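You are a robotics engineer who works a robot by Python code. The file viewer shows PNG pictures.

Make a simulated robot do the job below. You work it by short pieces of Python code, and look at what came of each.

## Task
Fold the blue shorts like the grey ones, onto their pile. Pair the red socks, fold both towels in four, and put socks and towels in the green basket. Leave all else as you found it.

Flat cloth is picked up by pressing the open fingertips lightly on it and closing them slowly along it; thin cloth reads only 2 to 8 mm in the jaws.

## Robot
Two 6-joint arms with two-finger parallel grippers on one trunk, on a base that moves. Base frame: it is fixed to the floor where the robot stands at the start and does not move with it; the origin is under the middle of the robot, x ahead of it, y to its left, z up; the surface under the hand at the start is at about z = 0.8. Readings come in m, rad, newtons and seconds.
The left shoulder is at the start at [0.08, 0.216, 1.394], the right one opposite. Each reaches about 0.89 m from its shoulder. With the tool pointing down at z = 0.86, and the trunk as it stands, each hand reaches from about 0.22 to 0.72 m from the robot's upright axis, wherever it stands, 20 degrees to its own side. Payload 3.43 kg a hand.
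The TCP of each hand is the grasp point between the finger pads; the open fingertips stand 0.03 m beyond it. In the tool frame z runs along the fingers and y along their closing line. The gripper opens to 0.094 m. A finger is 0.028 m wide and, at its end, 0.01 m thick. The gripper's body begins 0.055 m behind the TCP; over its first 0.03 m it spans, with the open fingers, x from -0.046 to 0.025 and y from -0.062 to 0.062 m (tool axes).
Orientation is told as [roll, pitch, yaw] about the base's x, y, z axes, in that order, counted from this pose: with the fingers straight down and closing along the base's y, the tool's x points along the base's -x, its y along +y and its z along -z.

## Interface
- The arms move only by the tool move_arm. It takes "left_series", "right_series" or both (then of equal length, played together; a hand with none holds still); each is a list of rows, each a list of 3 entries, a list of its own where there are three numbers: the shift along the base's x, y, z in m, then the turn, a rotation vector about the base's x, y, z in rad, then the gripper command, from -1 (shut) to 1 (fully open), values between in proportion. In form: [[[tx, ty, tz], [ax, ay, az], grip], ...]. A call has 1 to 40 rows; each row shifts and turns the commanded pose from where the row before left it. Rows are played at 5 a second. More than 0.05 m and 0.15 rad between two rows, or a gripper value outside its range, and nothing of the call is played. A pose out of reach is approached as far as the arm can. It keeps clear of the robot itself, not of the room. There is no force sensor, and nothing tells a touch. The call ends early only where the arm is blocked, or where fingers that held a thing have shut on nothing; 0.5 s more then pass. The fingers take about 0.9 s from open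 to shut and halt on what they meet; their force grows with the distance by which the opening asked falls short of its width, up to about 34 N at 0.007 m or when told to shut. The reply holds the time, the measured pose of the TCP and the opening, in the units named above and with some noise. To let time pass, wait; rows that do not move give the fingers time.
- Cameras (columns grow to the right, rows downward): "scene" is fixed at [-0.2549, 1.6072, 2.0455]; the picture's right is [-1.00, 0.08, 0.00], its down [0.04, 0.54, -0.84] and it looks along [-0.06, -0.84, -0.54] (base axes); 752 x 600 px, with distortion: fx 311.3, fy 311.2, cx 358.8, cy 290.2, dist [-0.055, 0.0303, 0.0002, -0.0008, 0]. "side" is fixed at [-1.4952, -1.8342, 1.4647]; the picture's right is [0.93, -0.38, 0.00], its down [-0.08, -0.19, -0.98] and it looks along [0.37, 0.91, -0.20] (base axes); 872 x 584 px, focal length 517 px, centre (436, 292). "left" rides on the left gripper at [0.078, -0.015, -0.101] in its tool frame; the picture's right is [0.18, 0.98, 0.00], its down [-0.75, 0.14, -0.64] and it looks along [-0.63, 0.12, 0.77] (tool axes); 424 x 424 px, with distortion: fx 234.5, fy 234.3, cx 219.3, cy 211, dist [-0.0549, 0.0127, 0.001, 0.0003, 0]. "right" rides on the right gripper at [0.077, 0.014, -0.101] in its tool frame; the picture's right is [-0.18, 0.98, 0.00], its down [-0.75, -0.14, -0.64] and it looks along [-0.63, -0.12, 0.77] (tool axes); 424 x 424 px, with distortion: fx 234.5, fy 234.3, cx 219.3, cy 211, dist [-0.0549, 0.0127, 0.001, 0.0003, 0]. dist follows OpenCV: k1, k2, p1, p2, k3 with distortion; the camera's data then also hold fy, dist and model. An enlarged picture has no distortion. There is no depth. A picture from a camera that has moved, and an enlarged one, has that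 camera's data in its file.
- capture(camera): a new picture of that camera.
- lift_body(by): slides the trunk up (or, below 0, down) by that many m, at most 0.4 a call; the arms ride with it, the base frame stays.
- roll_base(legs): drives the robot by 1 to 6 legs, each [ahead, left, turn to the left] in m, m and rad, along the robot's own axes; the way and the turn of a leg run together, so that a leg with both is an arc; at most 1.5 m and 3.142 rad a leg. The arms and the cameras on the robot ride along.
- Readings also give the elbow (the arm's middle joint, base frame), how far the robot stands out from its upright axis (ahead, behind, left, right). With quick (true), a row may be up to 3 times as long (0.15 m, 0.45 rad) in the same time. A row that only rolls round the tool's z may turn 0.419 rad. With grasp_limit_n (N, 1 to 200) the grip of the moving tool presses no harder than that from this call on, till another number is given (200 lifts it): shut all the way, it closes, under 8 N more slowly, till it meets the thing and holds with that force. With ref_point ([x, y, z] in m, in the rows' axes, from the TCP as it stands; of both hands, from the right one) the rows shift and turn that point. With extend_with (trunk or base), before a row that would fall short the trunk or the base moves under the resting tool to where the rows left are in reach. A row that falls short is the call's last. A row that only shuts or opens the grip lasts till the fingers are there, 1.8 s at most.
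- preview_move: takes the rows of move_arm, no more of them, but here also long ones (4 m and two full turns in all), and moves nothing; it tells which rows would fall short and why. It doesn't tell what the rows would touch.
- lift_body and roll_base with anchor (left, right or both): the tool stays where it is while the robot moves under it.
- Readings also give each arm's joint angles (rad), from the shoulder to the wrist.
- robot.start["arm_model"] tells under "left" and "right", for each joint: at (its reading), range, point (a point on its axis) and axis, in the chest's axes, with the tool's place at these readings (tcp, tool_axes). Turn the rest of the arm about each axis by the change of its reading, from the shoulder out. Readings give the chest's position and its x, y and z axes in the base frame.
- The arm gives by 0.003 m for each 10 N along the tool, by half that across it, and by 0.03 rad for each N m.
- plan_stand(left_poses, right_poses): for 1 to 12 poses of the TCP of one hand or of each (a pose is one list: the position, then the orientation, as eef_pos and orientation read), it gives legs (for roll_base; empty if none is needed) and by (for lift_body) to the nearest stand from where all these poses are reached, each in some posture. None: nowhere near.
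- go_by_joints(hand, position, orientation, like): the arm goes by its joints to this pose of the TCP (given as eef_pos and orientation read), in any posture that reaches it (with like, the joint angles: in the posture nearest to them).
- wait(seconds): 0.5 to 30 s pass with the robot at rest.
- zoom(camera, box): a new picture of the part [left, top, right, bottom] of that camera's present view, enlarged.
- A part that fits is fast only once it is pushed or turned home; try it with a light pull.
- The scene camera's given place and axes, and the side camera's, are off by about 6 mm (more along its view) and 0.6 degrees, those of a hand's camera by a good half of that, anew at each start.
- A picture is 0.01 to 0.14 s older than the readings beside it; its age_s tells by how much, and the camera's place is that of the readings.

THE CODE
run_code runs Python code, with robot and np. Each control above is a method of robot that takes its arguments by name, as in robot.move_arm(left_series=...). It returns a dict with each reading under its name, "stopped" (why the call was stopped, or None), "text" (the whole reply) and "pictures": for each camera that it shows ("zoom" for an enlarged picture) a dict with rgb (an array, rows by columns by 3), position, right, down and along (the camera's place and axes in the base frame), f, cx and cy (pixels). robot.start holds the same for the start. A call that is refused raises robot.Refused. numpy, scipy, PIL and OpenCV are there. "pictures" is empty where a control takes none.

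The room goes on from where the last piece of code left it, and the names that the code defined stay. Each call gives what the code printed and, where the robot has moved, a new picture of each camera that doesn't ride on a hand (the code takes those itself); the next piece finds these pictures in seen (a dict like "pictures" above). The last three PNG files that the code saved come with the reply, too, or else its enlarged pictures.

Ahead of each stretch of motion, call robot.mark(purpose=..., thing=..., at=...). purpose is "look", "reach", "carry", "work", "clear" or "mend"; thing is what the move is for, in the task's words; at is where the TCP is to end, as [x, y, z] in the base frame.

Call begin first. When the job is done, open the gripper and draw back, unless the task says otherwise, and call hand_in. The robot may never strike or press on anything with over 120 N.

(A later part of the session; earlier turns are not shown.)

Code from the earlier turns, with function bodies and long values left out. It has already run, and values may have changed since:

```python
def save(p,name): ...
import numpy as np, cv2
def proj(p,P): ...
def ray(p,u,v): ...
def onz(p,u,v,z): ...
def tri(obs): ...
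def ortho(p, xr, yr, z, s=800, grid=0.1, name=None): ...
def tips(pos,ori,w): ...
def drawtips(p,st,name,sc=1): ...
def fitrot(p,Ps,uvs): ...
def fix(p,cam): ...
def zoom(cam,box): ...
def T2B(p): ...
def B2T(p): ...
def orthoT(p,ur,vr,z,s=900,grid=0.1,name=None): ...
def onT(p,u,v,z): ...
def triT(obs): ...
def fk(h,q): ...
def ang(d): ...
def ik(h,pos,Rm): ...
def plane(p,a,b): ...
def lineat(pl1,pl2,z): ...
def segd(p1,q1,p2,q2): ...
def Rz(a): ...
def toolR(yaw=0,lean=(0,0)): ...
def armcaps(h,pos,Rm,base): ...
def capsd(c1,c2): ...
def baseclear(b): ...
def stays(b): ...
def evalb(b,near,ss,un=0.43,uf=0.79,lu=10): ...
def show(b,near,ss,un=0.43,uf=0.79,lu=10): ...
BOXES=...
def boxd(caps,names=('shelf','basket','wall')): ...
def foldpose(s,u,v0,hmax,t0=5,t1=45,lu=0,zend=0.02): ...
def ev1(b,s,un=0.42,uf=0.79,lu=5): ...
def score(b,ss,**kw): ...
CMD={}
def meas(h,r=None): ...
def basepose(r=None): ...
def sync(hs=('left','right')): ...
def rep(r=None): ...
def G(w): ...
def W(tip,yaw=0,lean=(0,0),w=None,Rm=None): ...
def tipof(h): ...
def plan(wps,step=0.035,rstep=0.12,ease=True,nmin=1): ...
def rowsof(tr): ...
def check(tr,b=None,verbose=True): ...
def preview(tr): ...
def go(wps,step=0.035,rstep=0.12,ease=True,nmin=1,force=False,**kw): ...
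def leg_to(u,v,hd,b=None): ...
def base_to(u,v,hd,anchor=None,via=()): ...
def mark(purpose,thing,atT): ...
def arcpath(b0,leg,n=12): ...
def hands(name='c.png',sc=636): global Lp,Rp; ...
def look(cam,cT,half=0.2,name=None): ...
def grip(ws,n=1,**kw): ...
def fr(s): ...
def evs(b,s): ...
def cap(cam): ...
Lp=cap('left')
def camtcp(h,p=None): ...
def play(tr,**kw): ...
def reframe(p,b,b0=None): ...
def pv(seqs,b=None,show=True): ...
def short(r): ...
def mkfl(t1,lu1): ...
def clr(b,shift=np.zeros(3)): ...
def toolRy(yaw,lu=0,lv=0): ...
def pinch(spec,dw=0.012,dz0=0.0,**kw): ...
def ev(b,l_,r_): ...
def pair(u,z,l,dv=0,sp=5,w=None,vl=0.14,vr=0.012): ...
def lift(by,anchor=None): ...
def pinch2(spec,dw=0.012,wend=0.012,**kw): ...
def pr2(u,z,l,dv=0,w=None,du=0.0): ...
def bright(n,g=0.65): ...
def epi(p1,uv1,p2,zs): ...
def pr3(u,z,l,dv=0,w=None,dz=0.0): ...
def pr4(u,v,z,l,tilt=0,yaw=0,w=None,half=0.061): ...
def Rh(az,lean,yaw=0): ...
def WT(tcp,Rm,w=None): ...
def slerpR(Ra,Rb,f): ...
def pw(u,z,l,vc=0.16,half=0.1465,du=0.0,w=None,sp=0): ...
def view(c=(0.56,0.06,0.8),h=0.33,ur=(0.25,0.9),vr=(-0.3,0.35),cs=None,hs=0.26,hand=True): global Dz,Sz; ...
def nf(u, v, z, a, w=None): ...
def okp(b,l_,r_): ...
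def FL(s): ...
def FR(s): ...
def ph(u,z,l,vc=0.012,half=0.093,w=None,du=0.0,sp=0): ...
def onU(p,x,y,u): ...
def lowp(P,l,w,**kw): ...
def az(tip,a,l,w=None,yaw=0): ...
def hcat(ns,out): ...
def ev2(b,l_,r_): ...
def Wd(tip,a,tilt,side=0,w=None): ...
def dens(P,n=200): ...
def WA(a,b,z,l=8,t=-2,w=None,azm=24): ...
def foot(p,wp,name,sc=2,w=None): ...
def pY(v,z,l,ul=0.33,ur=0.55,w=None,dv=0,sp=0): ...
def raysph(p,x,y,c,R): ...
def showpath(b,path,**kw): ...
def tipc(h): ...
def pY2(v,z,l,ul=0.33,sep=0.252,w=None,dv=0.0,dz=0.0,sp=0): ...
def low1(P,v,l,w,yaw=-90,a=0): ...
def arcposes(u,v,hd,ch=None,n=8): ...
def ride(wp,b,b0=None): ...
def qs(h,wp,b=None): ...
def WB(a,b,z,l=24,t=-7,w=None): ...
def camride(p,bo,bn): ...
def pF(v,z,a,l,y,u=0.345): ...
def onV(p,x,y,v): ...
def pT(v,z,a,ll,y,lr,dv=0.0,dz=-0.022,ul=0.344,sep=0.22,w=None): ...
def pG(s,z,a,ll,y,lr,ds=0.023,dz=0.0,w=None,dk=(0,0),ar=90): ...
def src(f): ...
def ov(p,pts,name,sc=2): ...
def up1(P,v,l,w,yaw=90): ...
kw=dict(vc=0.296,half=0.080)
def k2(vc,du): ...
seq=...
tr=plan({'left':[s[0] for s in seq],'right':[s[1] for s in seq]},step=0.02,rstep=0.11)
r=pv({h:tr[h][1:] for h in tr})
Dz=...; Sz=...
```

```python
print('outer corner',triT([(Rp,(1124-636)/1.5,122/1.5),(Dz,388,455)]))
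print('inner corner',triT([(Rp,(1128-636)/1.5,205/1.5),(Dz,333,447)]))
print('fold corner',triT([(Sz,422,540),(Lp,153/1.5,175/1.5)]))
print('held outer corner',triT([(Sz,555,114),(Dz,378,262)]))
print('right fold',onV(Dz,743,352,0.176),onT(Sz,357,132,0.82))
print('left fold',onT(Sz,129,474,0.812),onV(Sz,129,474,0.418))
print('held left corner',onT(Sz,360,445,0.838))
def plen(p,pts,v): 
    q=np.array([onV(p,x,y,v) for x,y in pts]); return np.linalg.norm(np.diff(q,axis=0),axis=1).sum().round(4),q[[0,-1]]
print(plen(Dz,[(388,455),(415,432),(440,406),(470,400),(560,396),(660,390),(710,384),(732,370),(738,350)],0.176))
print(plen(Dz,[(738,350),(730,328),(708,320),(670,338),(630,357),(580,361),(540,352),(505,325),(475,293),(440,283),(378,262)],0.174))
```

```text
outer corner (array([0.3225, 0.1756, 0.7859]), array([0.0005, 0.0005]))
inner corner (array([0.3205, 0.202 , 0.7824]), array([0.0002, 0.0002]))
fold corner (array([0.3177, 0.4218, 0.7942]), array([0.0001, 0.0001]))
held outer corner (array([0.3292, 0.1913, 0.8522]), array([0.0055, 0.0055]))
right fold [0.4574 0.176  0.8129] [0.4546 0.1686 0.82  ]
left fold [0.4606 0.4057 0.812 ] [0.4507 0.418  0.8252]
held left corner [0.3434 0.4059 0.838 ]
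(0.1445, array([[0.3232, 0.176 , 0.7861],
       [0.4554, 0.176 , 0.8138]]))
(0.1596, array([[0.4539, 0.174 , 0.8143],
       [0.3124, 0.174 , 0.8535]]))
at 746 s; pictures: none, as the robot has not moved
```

```python
kf=k2(0.307,-0.006)
s0=ph(0.351,0.831,73,**kf)
go({'left':[s0[0]],'right':[s0[1]]},step=0.008,ease=False)
mark('clear','teal towel',(0.25,0.387,0.81))
grip({'left':0.022,'right':0.022})
seq=[ph(0.325,0.835,73,w=0.022,**kf),ph(0.295,0.838,73,w=0.026,**kf),ph(0.278,0.815,72,w=0.055,**kf),lowp((0.266,0.752),72,0.078,**k2(0.307,0))]
tr=plan({'left':[s[0] for s in seq],'right':[s[1] for s in seq]},step=[0.015,0.02,0.025,0.025])
check(tr); r=pv({h:tr[h][1:] for h in tr}); print(short(r))
if not short(r):
    play(tr)
    hands()
    Sz=look('scene',(0.39,0.29,0.82),0.2,'s.png');Dz=look('side',(0.39,0.25,0.82),0.16,'d.png'); bright('d.png',0.7)
```

```text
rows 2 {'ml': (0.702, 2), 'mr': (0.653, 2), 'arms': (0.06, 0), 'stay': (0.038, 0), 'box': (0.565, 0), 'low': (0.065, 0)}
t 746.8 stopped: None  base u -0.189 v 0.290 hd -0.2 chest 1.435
  left tcp [0.3216 0.386  0.8401] err [-0.0007 -0.001   0.0003] rot err 0.006 z [ 0.96  0.   -0.29] w 0.0076
  right tcp [0.3155 0.2246 0.8396] err [-0.0008 -0.0024 -0.0002] rot err 0.004 z [ 0.96  0.   -0.29] w 0.0048
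t 748.2 stopped: None  base u -0.189 v 0.290 hd -0.2 chest 1.435
  left tcp [0.322  0.3859 0.84  ] err [-0.0004 -0.0011  0.0002] rot err 0.006 z [ 0.96  0.   -0.29] w 0.0216
  right tcp [0.3156 0.2255 0.8396] err [-0.0007 -0.0015 -0.0002] rot err 0.003 z [ 0.96  0.   -0.29] w 0.0220
rows 7 {'ml': (0.612, 7), 'mr': (0.547, 7), 'arms': (0.06, 0), 'stay': (0.036, 5), 'box': (0.577, 0), 'low': (0.073, 0)}
every row is in reach
[]
t 750.1 stopped: None  base u -0.189 v 0.290 hd -0.2 chest 1.435
  left tcp [0.249  0.3859 0.7984] err [-0.0005 -0.0011  0.    ] rot err 0.007 z [ 0.95  0.   -0.31] w 0.0776
  right tcp [0.2488 0.2256 0.7986] err [-0.0007 -0.0014  0.0002] rot err 0.003 z [ 0.95 -0.   -0.31] w 0.0784
at 750 s; pictures: scene, side, c.png, s.png, d.png
```

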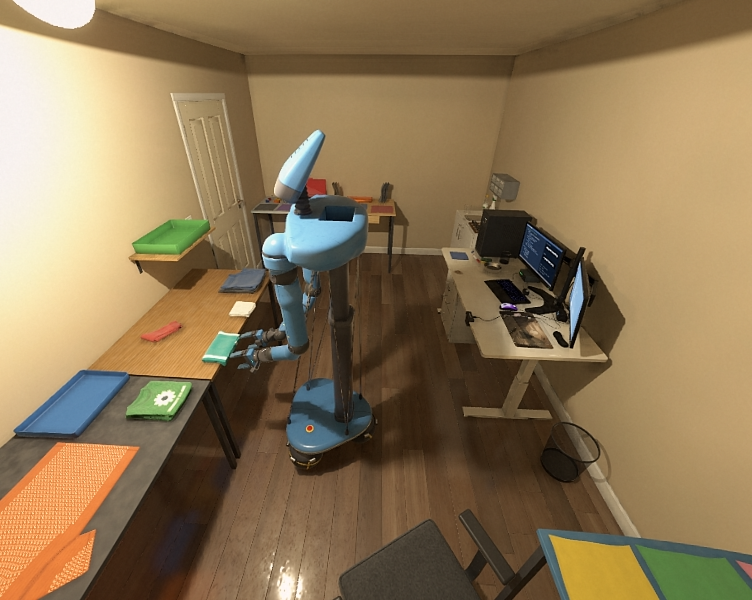

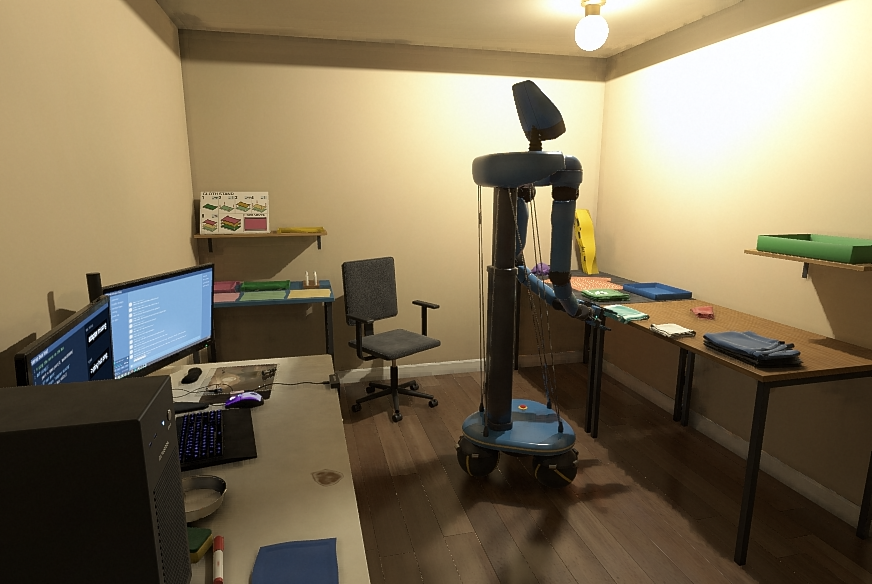

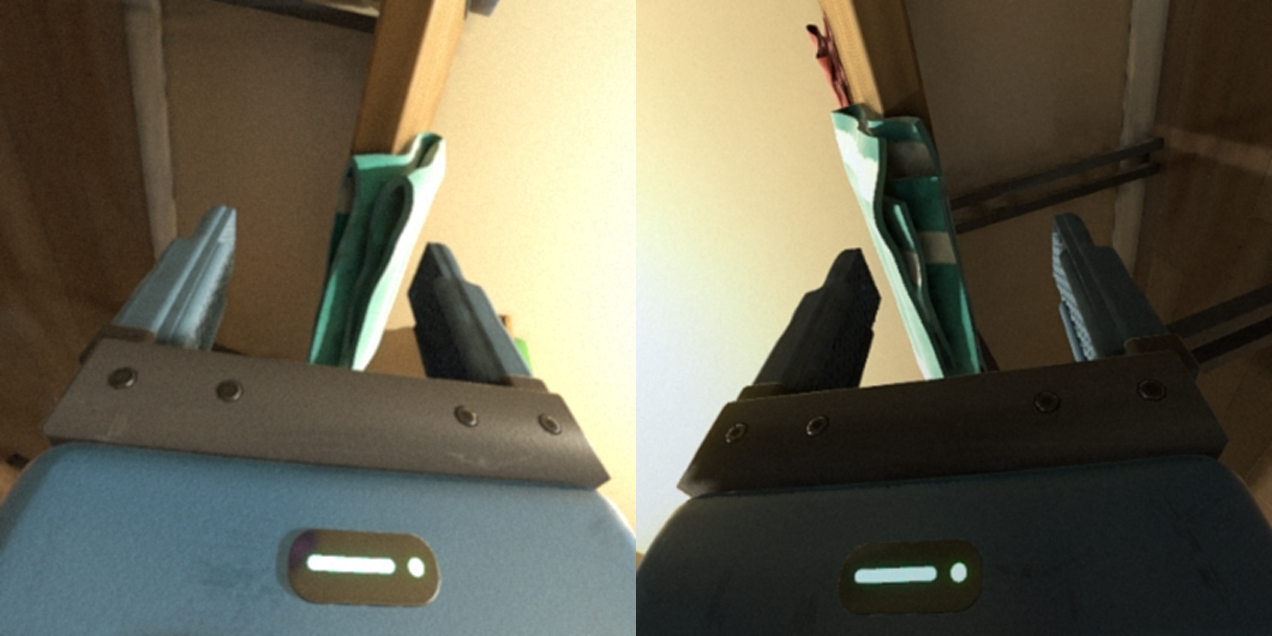

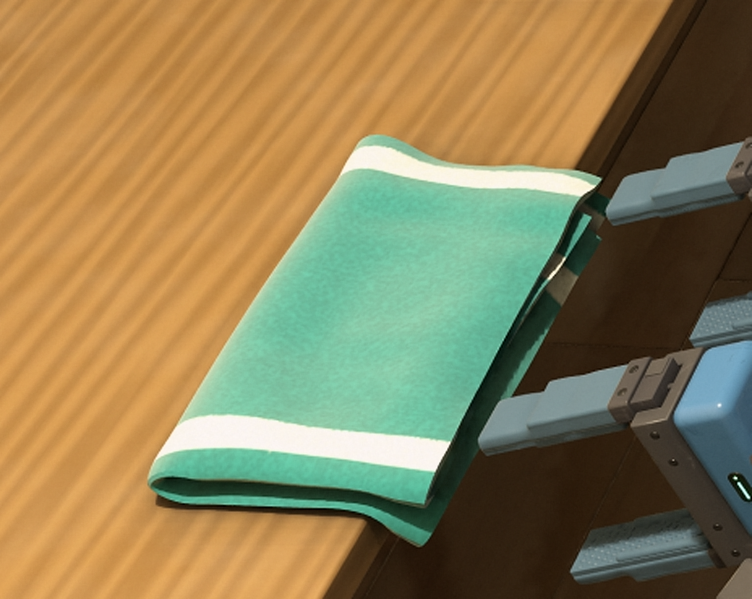

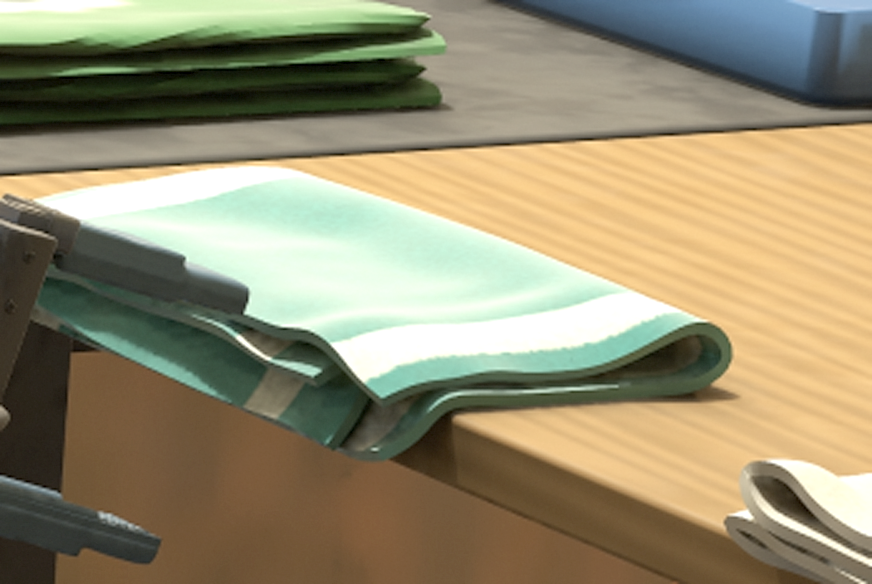

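```python
print('top outer corner',triT([(Rp,(881-636)/1.5,140/1.5),(Dz,381,402),(Sz,601,179)]))
print('top inner corner',triT([(Rp,(900-636)/1.5,202/1.5),(Dz,315,384),(Sz,591,217)]))
print('low inner corner',triT([(Rp,(940-636)/1.5,178/1.5),(Dz,333,447),(Sz,602,238)]))
print('top fold corner',triT([(Lp,408/1.5,178/1.5),(Sz,428,507)]))
print('low fold corner',triT([(Lp,352/1.5,155/1.5),(Sz,420,546)]))
Bs=look('scene',(0.9,-0.33,1.22),0.3,'bs.png'); Bd=look('side',(0.9,-0.33,1.22),0.26,'bd.png'); bright('bd.png',0.8)
```

```text
top outer corner (array([0.3229, 0.1799, 0.8033]), array([0.0008, 0.0009, 0.0011]))
top inner corner (array([0.3172, 0.208 , 0.8031]), array([0.0008, 0.0013, 0.0009]))
low inner corner (array([0.3194, 0.2015, 0.782 ]), array([0.0014, 0.0007, 0.0008]))
top fold corner (array([0.3115, 0.4196, 0.8131]), array([0.0005, 0.0005]))
low fold corner (array([0.3223, 0.4191, 0.7849]), array([0.0014, 0.0014]))
at 750 s; pictures: bs.png, bd.png
```

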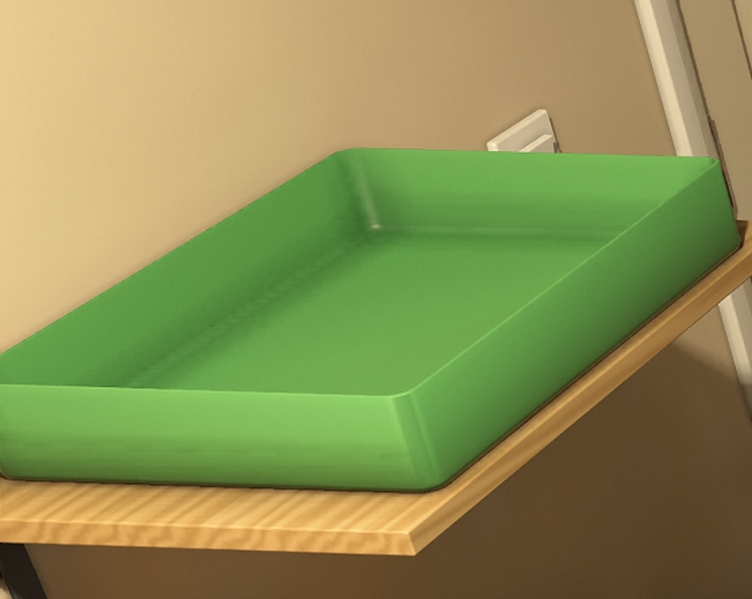

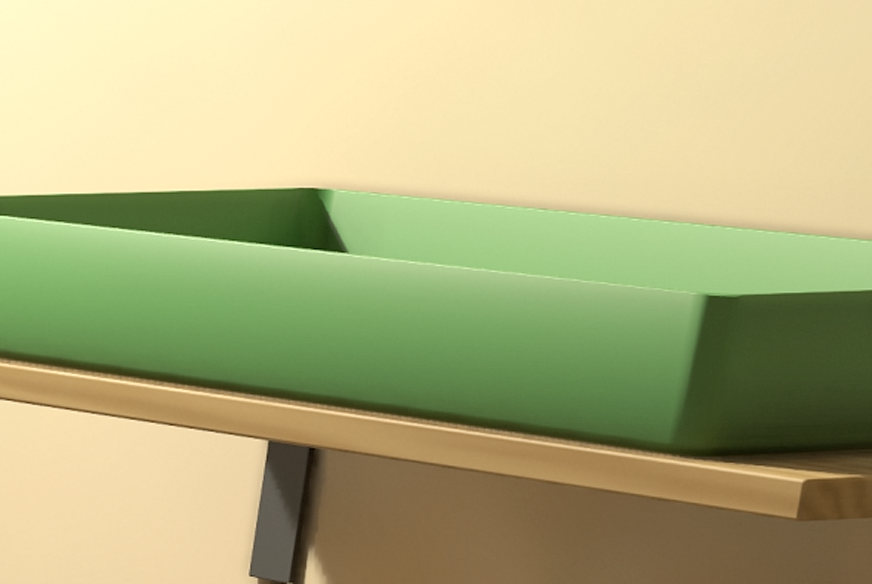

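```python
print('front-right',triT([(Bs,722,158),(Bd,706,294)]))
print('far-left (side only)',onT(Bd,318,188,1.247))
for n,(x,y) in dict(FL=(408,396),FR=(722,158),BR=(347,148)).items(): print(n,onT(Bs,x,y,1.247))
print('left rim pt',onT(Bs,0,384,1.247),'back rim pt',onT(Bs,0,353,1.247))
print('shelf corner',onT(Bs,411,535,1.176), 'bottom FL',onT(Bs,437,490,1.176))
Bs2=look('scene',(0.9,-0.3,1.22),0.4,'bs.png'); Bd2=look('side',(0.85,-0.25,1.22),0.33,'bd.png'); bright('bd.png',0.8)
```

```text
front-right (array([ 0.7486, -0.5495,  1.2477]), array([0.0002, 0.0002]))
far-left (side only) [ 1.0574 -0.1157  1.247 ]
FL [ 0.7495 -0.12    1.247 ]
FR [ 0.7499 -0.5517  1.247 ]
BR [ 1.0437 -0.5538  1.247 ]
left rim pt [ 1.0189 -0.1211  1.247 ] back rim pt [ 1.0512 -0.1679  1.247 ]
shelf corner [ 0.7401 -0.066   1.176 ] bottom FL [ 0.7584 -0.129   1.176 ]
at 750 s; pictures: bs.png, bd.png
```

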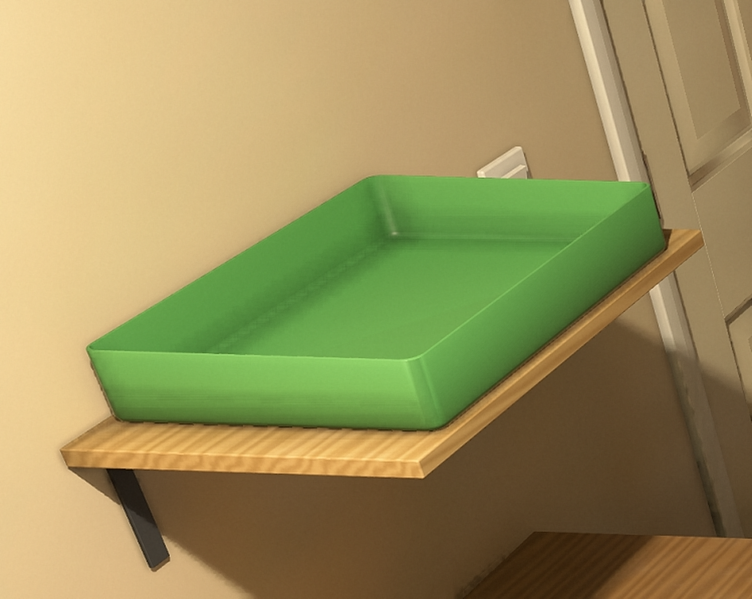

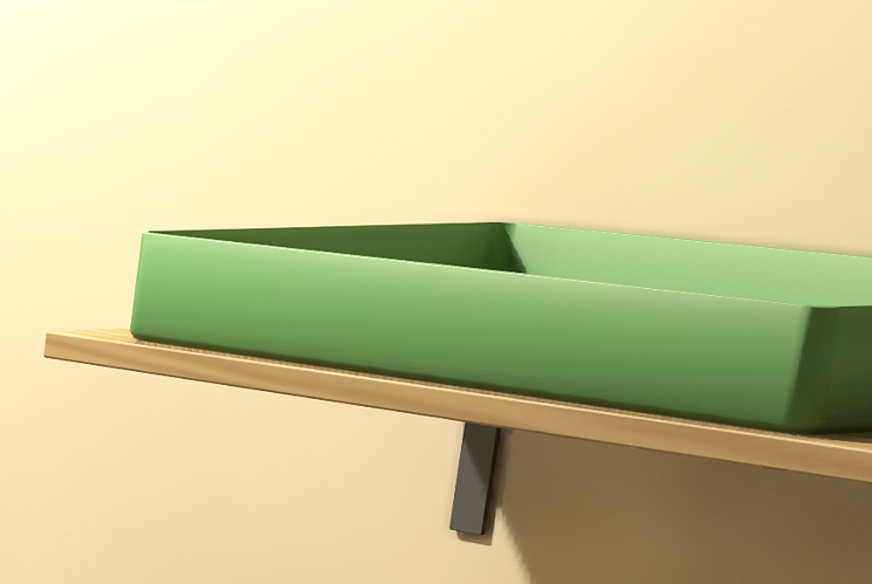

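```python
BOXES['basket']=((0.746,1.053),(-0.555,-0.117),(1.176,1.248))
bB=(0.14,-0.265,0.0,1.435); kB=dict(vc=-0.248,half=0.08)
for nm,k in [('carry',ph(0.76,1.405,72,**kB)),('over',ph(0.90,1.40,68,**kB)),('down',ph(1.0,1.31,60,**kB)),('mid',ph(0.96,1.245,54,**kB)),('end',ph(0.915,1.212,50,**kB))]:
    print(nm,ev2(bB,*k),qs('left',k[0],bB))
mark('reach','teal towel',(0.316,0.387,0.83))
kc=k2(0.307,0)
seq=[lowp(P,72,w,**kc) for P,w in [((0.333,0.754),0.078),((0.338,0.768),0.074),((0.337,0.782),0.06),((0.335,0.795),0.048),((0.338,0.804),0.038)]]
tr=plan({'left':[s[0] for s in seq],'right':[s[1] for s in seq]},step=[0.03,0.012,0.012,0.012,0.012])
check(tr); r=pv({h:tr[h][1:] for h in tr}); print(short(r))
if not short(r):
    play(tr)
    hands()
    Dz=look('side',(0.36,0.25,0.82),0.14,'d.png'); bright('d.png',0.7)
```

```text
carry {'m': (0.24, 0.29), 'arms': 0.06, 'stay': (0.195, 0.083), 'box': (0.14, 0.14), 'low': (0.256, 0.236)} (array([-0.36,  0.66,  2.32,  0.34,  1.73,  1.51]), 0.24, 0.341)
over {'m': (0.52, 0.54), 'arms': 0.06, 'stay': (0.206, 0.084), 'box': (0.116, 0.116), 'low': (0.311, 0.292)} (array([-0.25,  0.85,  1.81,  0.23,  1.48,  1.45]), 0.52, 0.48)
down {'m': (0.76, 0.7), 'arms': 0.06, 'stay': (0.207, 0.084), 'box': (0.042, 0.042), 'low': (0.346, 0.327)} (array([-0.2 ,  0.96,  1.29,  0.19,  1.21,  1.4 ]), 0.79, 0.589)
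mid {'m': (0.7, 0.71), 'arms': 0.06, 'stay': (0.207, 0.084), 'box': (-0.017, -0.017), 'low': (0.308, 0.284)} (array([-0.21,  0.82,  1.42,  0.18,  1.31,  1.4 ]), 0.7, 0.565)
end {'m': (0.58, 0.59), 'arms': 0.06, 'stay': (0.205, 0.084), 'box': (-0.036, -0.036), 'low': (0.28, 0.252)} (array([-0.23,  0.71,  1.57,  0.17,  1.42,  1.4 ]), 0.58, 0.534)
rows 7 {'ml': (0.457, 3), 'mr': (0.393, 3), 'arms': (0.06, 0), 'stay': (0.037, 2), 'box': (0.582, 7), 'low': (0.066, 4)}
every row is in reach
[]
t 751.9 stopped: None  base u -0.189 v 0.290 hd -0.2 chest 1.435
  left tcp [0.3151 0.3859 0.8313] err [-0.0002 -0.0011 -0.    ] rot err 0.006 z [ 0.95  0.   -0.31] w 0.0356
  right tcp [0.3151 0.2259 0.8319] err [-0.0003 -0.0011  0.0006] rot err 0.005 z [ 0.95 -0.   -0.31] w 0.0380
at 752 s; pictures: scene, side, c.png, d.png
```

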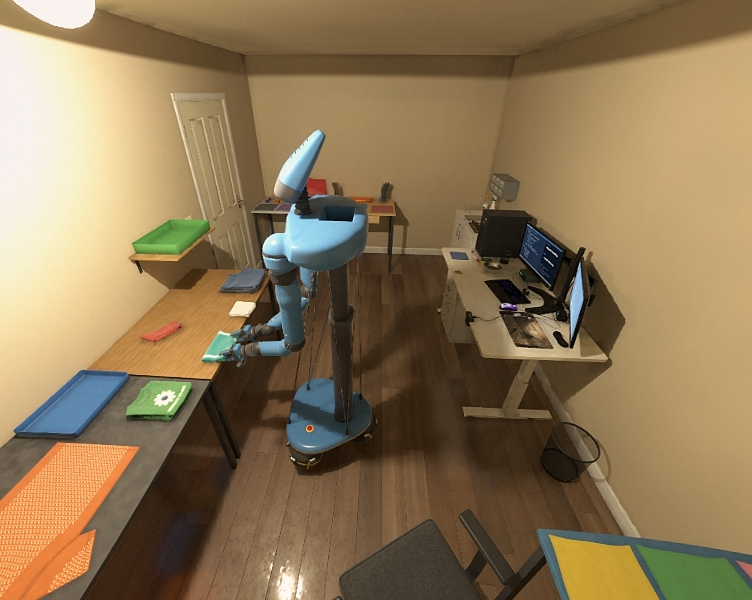

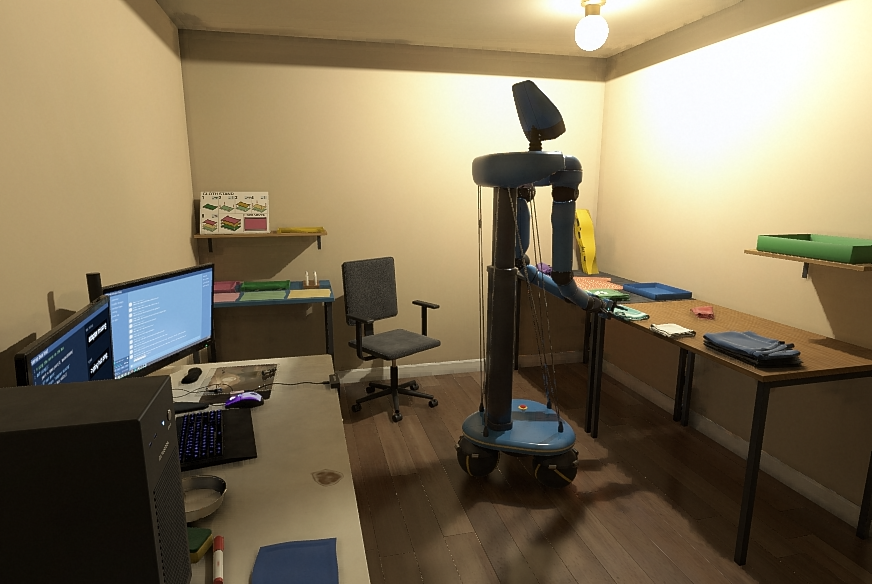

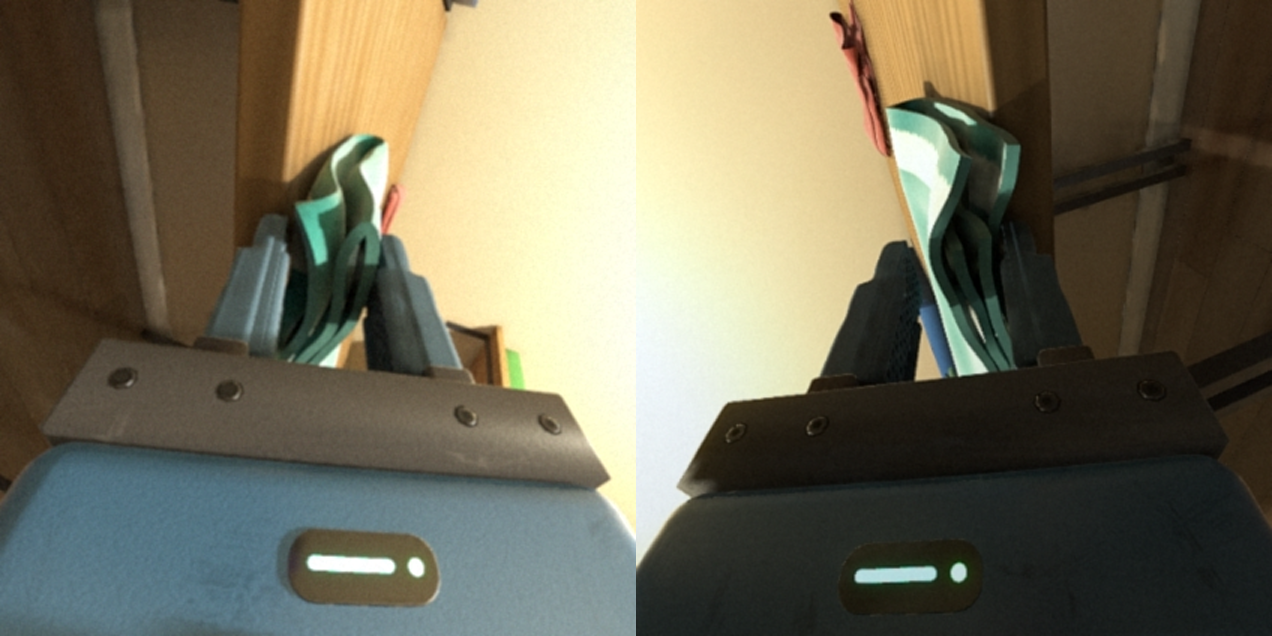

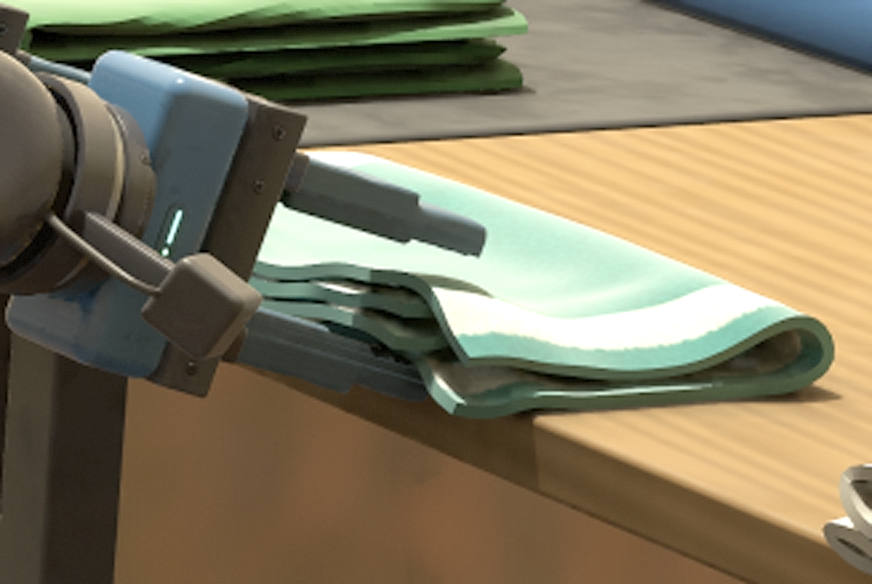

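```python
grip({'left':0.0,'right':0.0},grasp_limit_n=14)
mark('carry','teal towel',(0.93,-0.168,1.23))
seq=[ph(0.365,0.87,68,**kc),ph(0.39,0.97,66,**kc),ph(0.41,1.15,68,**kc),ph(0.425,1.30,71,**kc),ph(0.43,1.405,73,**kc)]
tr=plan({'left':[s[0] for s in seq],'right':[s[1] for s in seq]},step=[0.022,0.03,0.042,0.042,0.04])
check(tr); r=pv({h:tr[h][1:] for h in tr}); print(short(r))
hands()
```

```text
t 754.6 stopped: None  base u -0.189 v 0.290 hd -0.2 chest 1.435
  left tcp [0.3153 0.3858 0.8313] err [-0.     -0.0012 -0.    ] rot err 0.004 z [ 0.95  0.   -0.31] w 0.0132
  right tcp [0.315  0.226  0.8319] err [-0.0004 -0.001   0.0006] rot err 0.004 z [ 0.95 -0.   -0.31] w 0.0112
rows 18 {'ml': (0.222, 16), 'mr': (0.273, 16), 'arms': (0.06, 0), 'stay': (0.038, 0), 'box': (0.428, 13), 'low': (0.076, 1)}
every row is in reach
[]
at 755 s; pictures: scene, side, c.png
```

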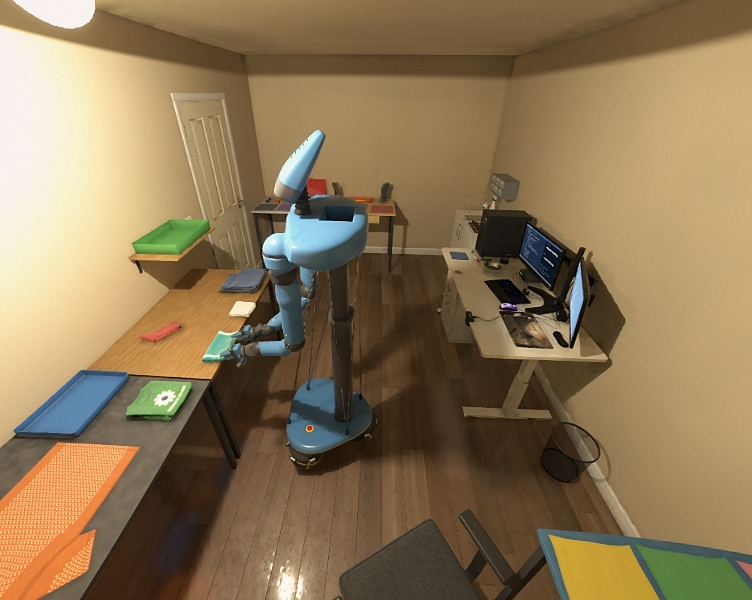

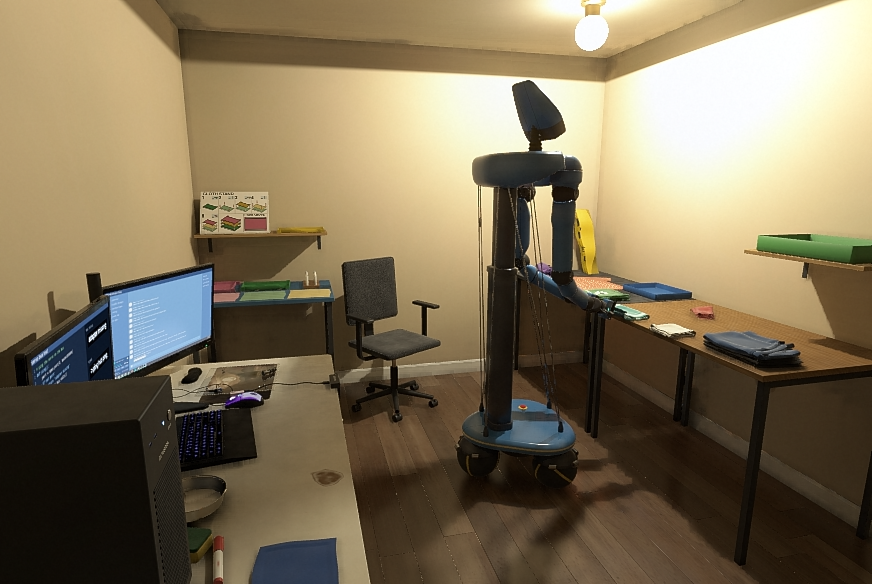

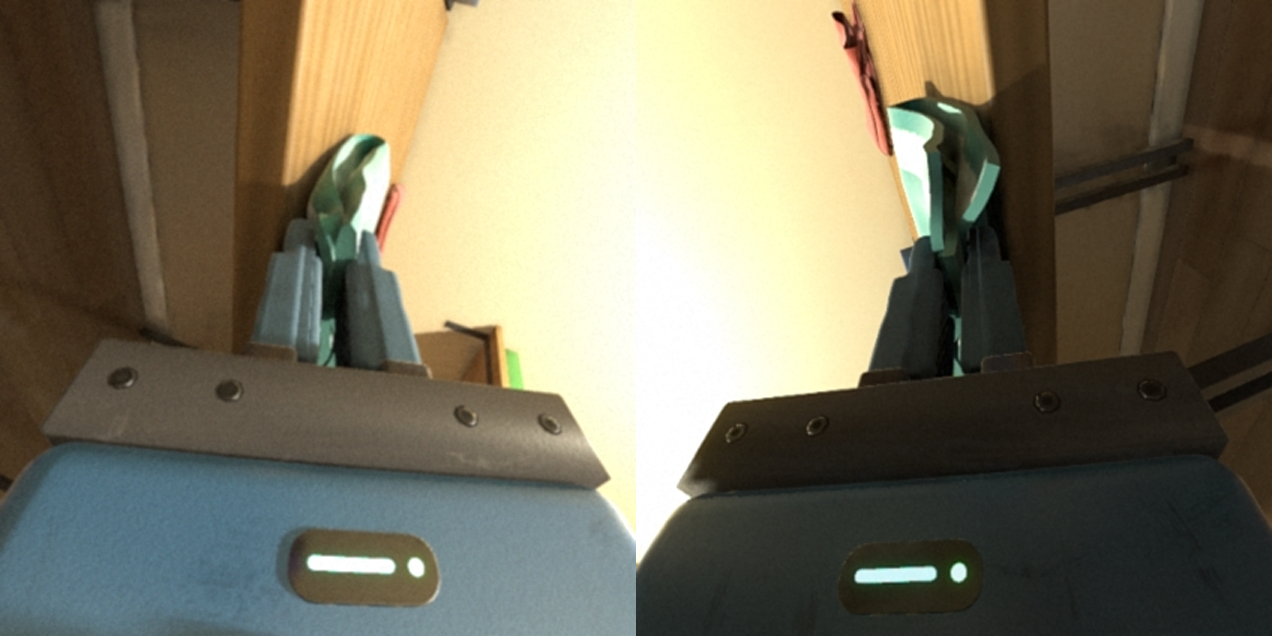

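```python
play(tr)
hands()
Sz=look('scene',(0.44,0.31,1.35),0.2,'s.png');Dz=look('side',(0.44,0.3,1.35),0.18,'d.png'); bright('d.png',0.7)
```

```text
t 758.7 stopped: None  base u -0.189 v 0.290 hd -0.2 chest 1.435
  left tcp [0.4005 0.3859 1.4138] err [-0.0009 -0.0011  0.    ] rot err 0.001 z [ 0.96  0.   -0.29] w 0.0128
  right tcp [0.4012 0.2256 1.4137] err [-0.0001 -0.0014 -0.0001] rot err 0.004 z [ 0.96  0.   -0.29] w 0.0112
at 759 s; pictures: scene, side, c.png, s.png, d.png
```

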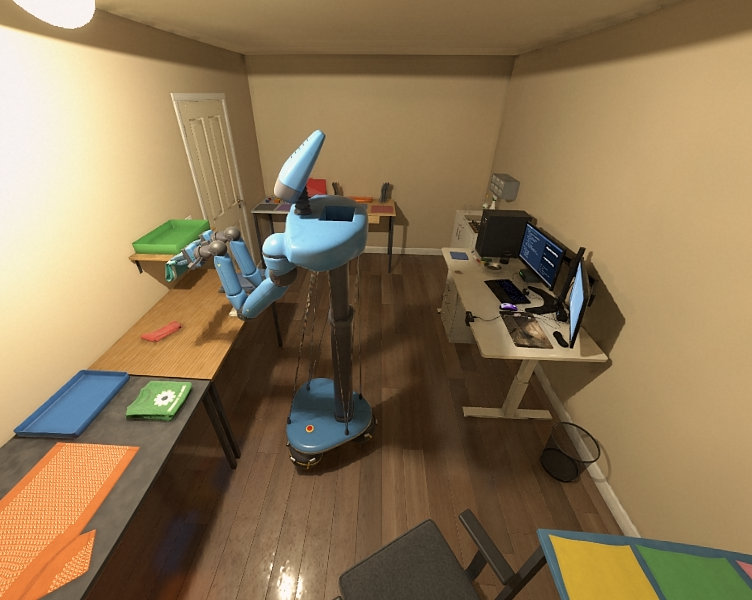

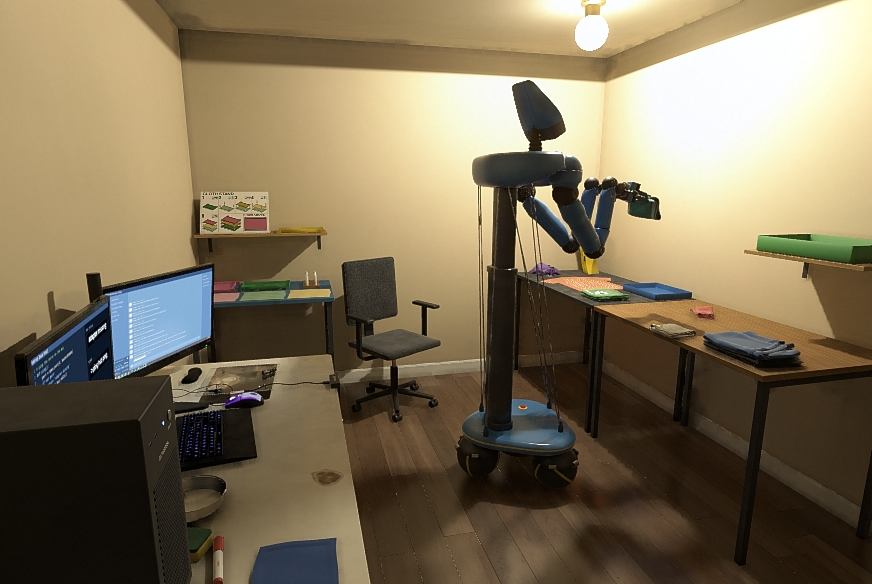

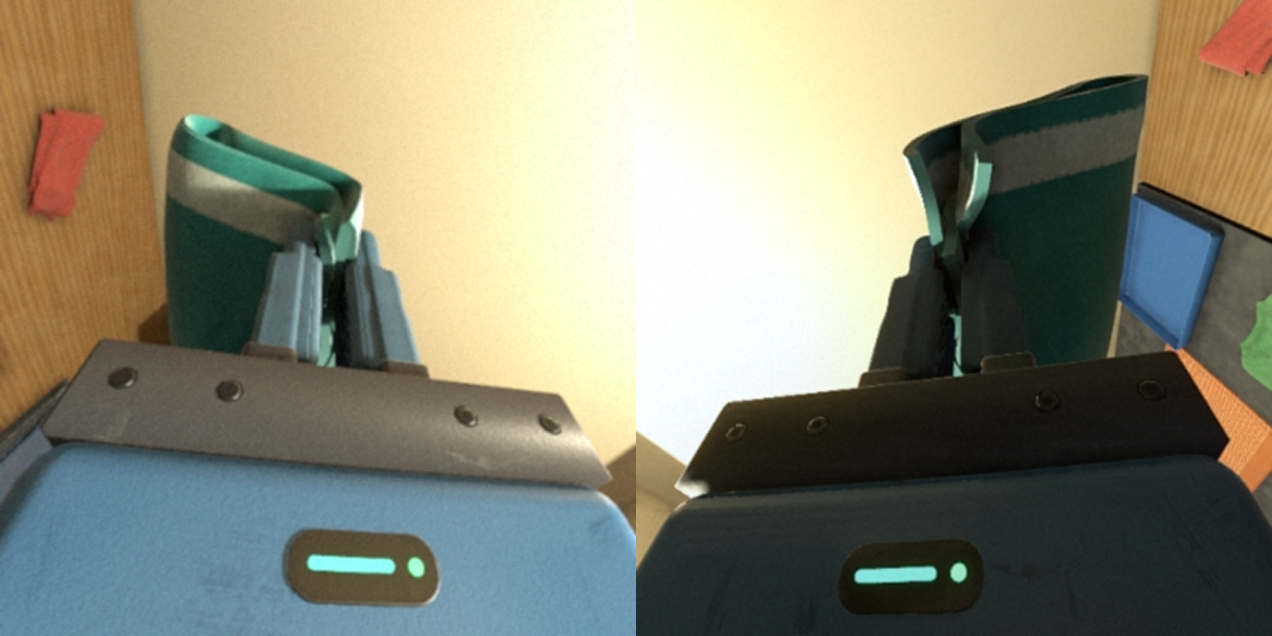

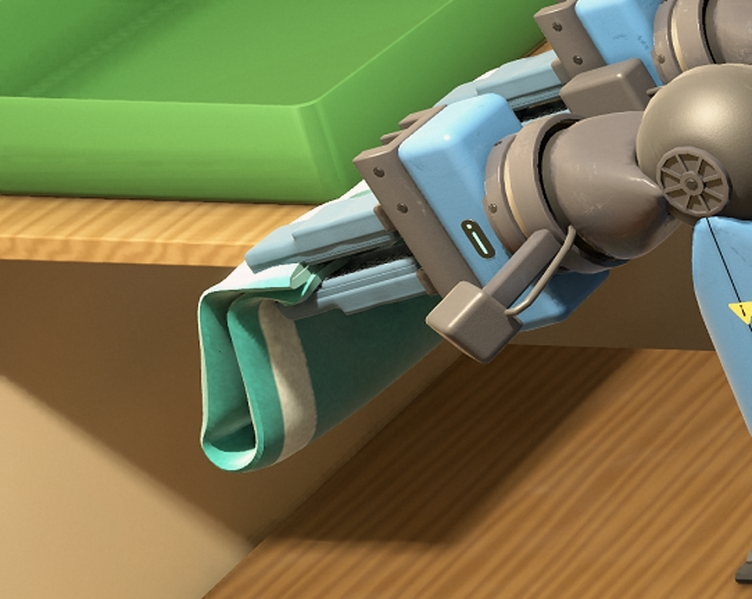

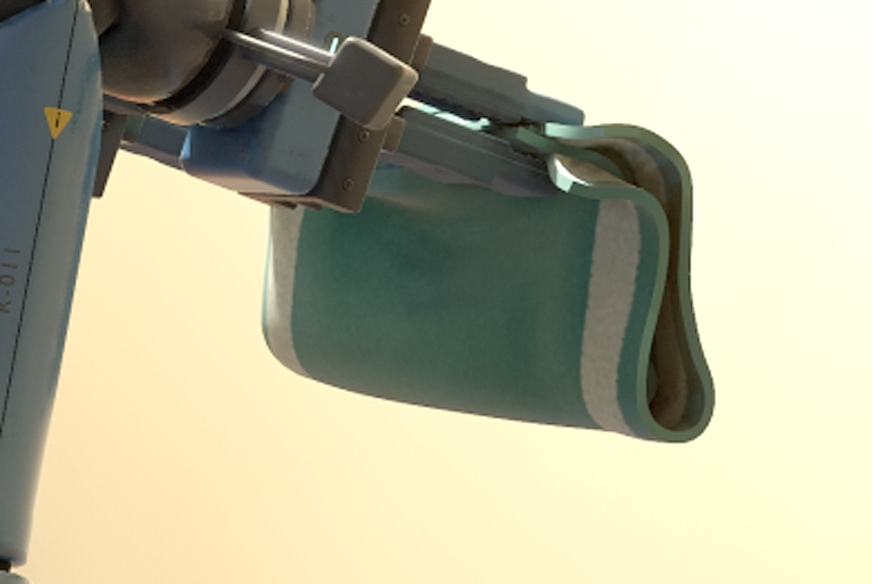

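```python
print('bottom',triT([(Lp,192/1.5,116/1.5),(Sz,228,470)]),triT([(Rp,(1146-636)/1.5,76/1.5),(Dz,684,441)]))
for b in arcposes(0.14,-0.265,0,n=4):
    print(np.round(b,2),ev2(b,ride(CMD['left'],b),ride(CMD['right'],b)),round(baseclear(b),3))
base_to(0.14,-0.265,0)
hands()
Sz=look('scene',(0.85,-0.28,1.28),0.3,'s.png')
```

```text
bottom (array([0.4573, 0.4226, 1.3242]), array([0.0015, 0.0015])) (array([0.4568, 0.1768, 1.2997]), array([0.0028, 0.0028]))
[-0.19  0.29 -0.    1.44] {'m': (0.23, 0.28), 'arms': 0.06, 'stay': (0.195, 0.083), 'box': (0.583, 0.473), 'low': (0.367, 0.374)} 0.301
[-0.11  0.15 -0.    1.44] {'m': (0.23, 0.28), 'arms': 0.06, 'stay': (0.195, 0.083), 'box': (0.439, 0.337), 'low': (0.331, 0.336)} 0.242
[-0.02  0.01 -0.    1.44] {'m': (0.23, 0.28), 'arms': 0.06, 'stay': (0.195, 0.083), 'box': (0.302, 0.217), 'low': (0.309, 0.282)} 0.23
[ 0.06 -0.13 -0.    1.44] {'m': (0.23, 0.28), 'arms': 0.06, 'stay': (0.195, 0.083), 'box': (0.18, 0.158), 'low': (0.305, 0.234)} 0.147
[ 0.14 -0.27  0.    1.44] {'m': (0.23, 0.28), 'arms': 0.06, 'stay': (0.195, 0.083), 'box': (0.14, 0.14), 'low': (0.253, 0.233)} 0.031
t 763.3 stopped: None  base u 0.148 v -0.253 hd 0.6 chest 1.435
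  left tcp [ 0.7369 -0.1483  1.4142] err [0. 0. 0.] rot err 0.000 z [ 0.96  0.01 -0.29] w 0.0128
  right tcp [ 0.739  -0.3083  1.414 ] err [0. 0. 0.] rot err 0.000 z [ 0.96  0.02 -0.29] w 0.0112
at 763 s; pictures: scene, side, c.png, s.png
```

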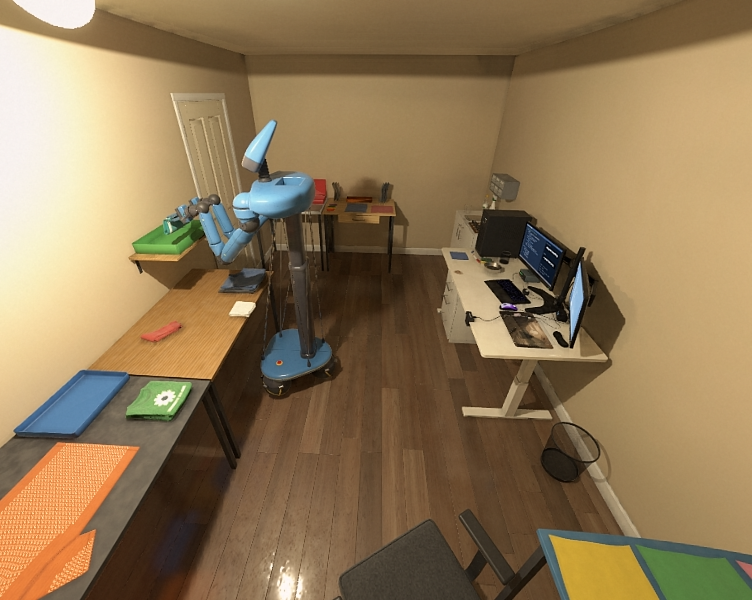

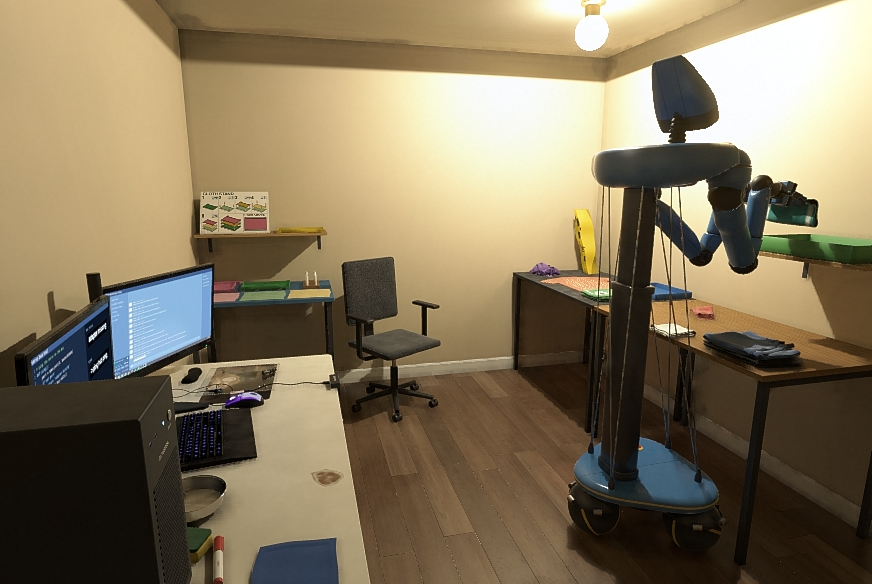

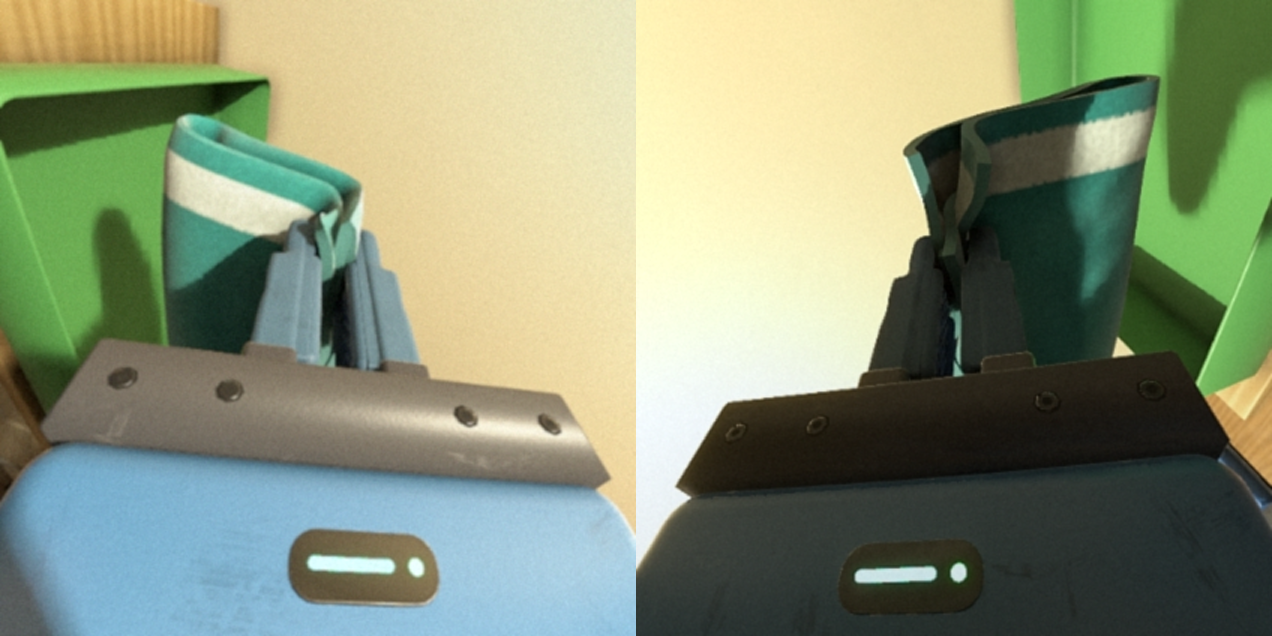

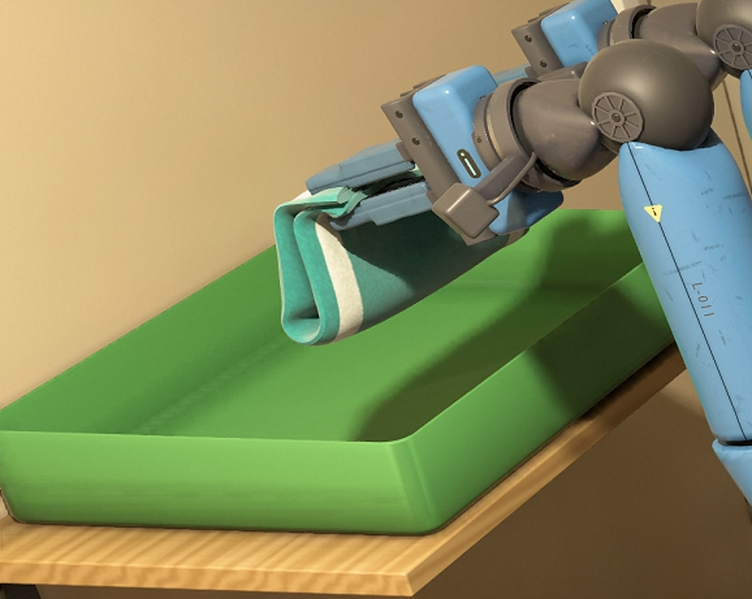

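```python
print('BL',onT(Lp,269/1.5,81/1.5,1.2475),'FL',onT(Lp,2/1.5,105/1.5,1.2475),'left rim',onT(Lp,100/1.5,85/1.5,1.2475),onT(Lp,200/1.5,82/1.5,1.2475),'front rim',onT(Lp,40/1.5,250/1.5,1.2475))
print('R: front-left',onT(Rp,(1200-636)/1.5,392/1.5,1.2475),'back',onT(Rp,(1018-636)/1.5,50/1.5,1.2475),'front',onT(Rp,(1262-636)/1.5,225/1.5,1.2475))
print(triT([(Lp,2/1.5,105/1.5),(Sz,402,440)]))
```

```text
BL [ 1.0548 -0.1203  1.2475] FL [ 0.7647 -0.12    1.2475] left rim [ 0.8222 -0.1148  1.2475] [ 0.9223 -0.1171  1.2475] front rim [ 0.7597 -0.1922  1.2475]
R: front-left [ 0.7505 -0.145   1.2475] back [ 1.0484 -0.3561  1.2475] front [ 0.7544 -0.2828  1.2475]
(array([ 0.7571, -0.1205,  1.2502]), array([0.0051, 0.0051]))
at 763 s; pictures: none, as the robot has not moved
```

```python
BOXES.pop('basket')
BOXES['bk_front']=((0.746,0.756),(-0.555,-0.117),(1.176,1.249)); BOXES['bk_back']=((1.044,1.054),(-0.555,-0.117),(1.176,1.249))
BOXES['bk_left']=((0.746,1.054),(-0.123,-0.116),(1.176,1.249)); BOXES['bk_right']=((0.746,1.054),(-0.556,-0.548),(1.176,1.249))
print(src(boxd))
kB=dict(vc=-0.250,half=0.08)
seq=[ph(0.90,1.392,68,**dict(vc=-0.243,half=0.08)),ph(0.98,1.345,63,**kB),ph(0.992,1.293,59,**kB)]
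tr=plan({'left':[s[0] for s in seq],'right':[s[1] for s in seq]},step=[0.035,0.03,0.018])
check(tr); r=pv({h:tr[h][1:] for h in tr}); print(short(r))
for k in [ph(0.965,1.262,54,**kB),ph(0.935,1.235,50,**kB),ph(0.917,1.213,48,**kB),ph(0.892,1.228,46,**kB)]: print(ev2(basepose(),*k))
```

```text
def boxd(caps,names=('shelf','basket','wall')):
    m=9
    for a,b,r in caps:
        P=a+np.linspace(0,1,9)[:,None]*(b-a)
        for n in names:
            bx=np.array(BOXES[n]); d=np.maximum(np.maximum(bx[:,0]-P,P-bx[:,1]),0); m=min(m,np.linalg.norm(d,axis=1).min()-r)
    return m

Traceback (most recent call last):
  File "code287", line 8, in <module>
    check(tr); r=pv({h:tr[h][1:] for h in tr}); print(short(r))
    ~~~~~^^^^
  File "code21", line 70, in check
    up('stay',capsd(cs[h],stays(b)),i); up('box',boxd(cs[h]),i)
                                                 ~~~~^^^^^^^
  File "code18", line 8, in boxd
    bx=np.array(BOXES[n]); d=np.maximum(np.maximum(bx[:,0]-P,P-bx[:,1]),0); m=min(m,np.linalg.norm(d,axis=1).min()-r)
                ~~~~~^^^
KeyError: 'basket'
at 763 s; pictures: none, as the robot has not moved
```

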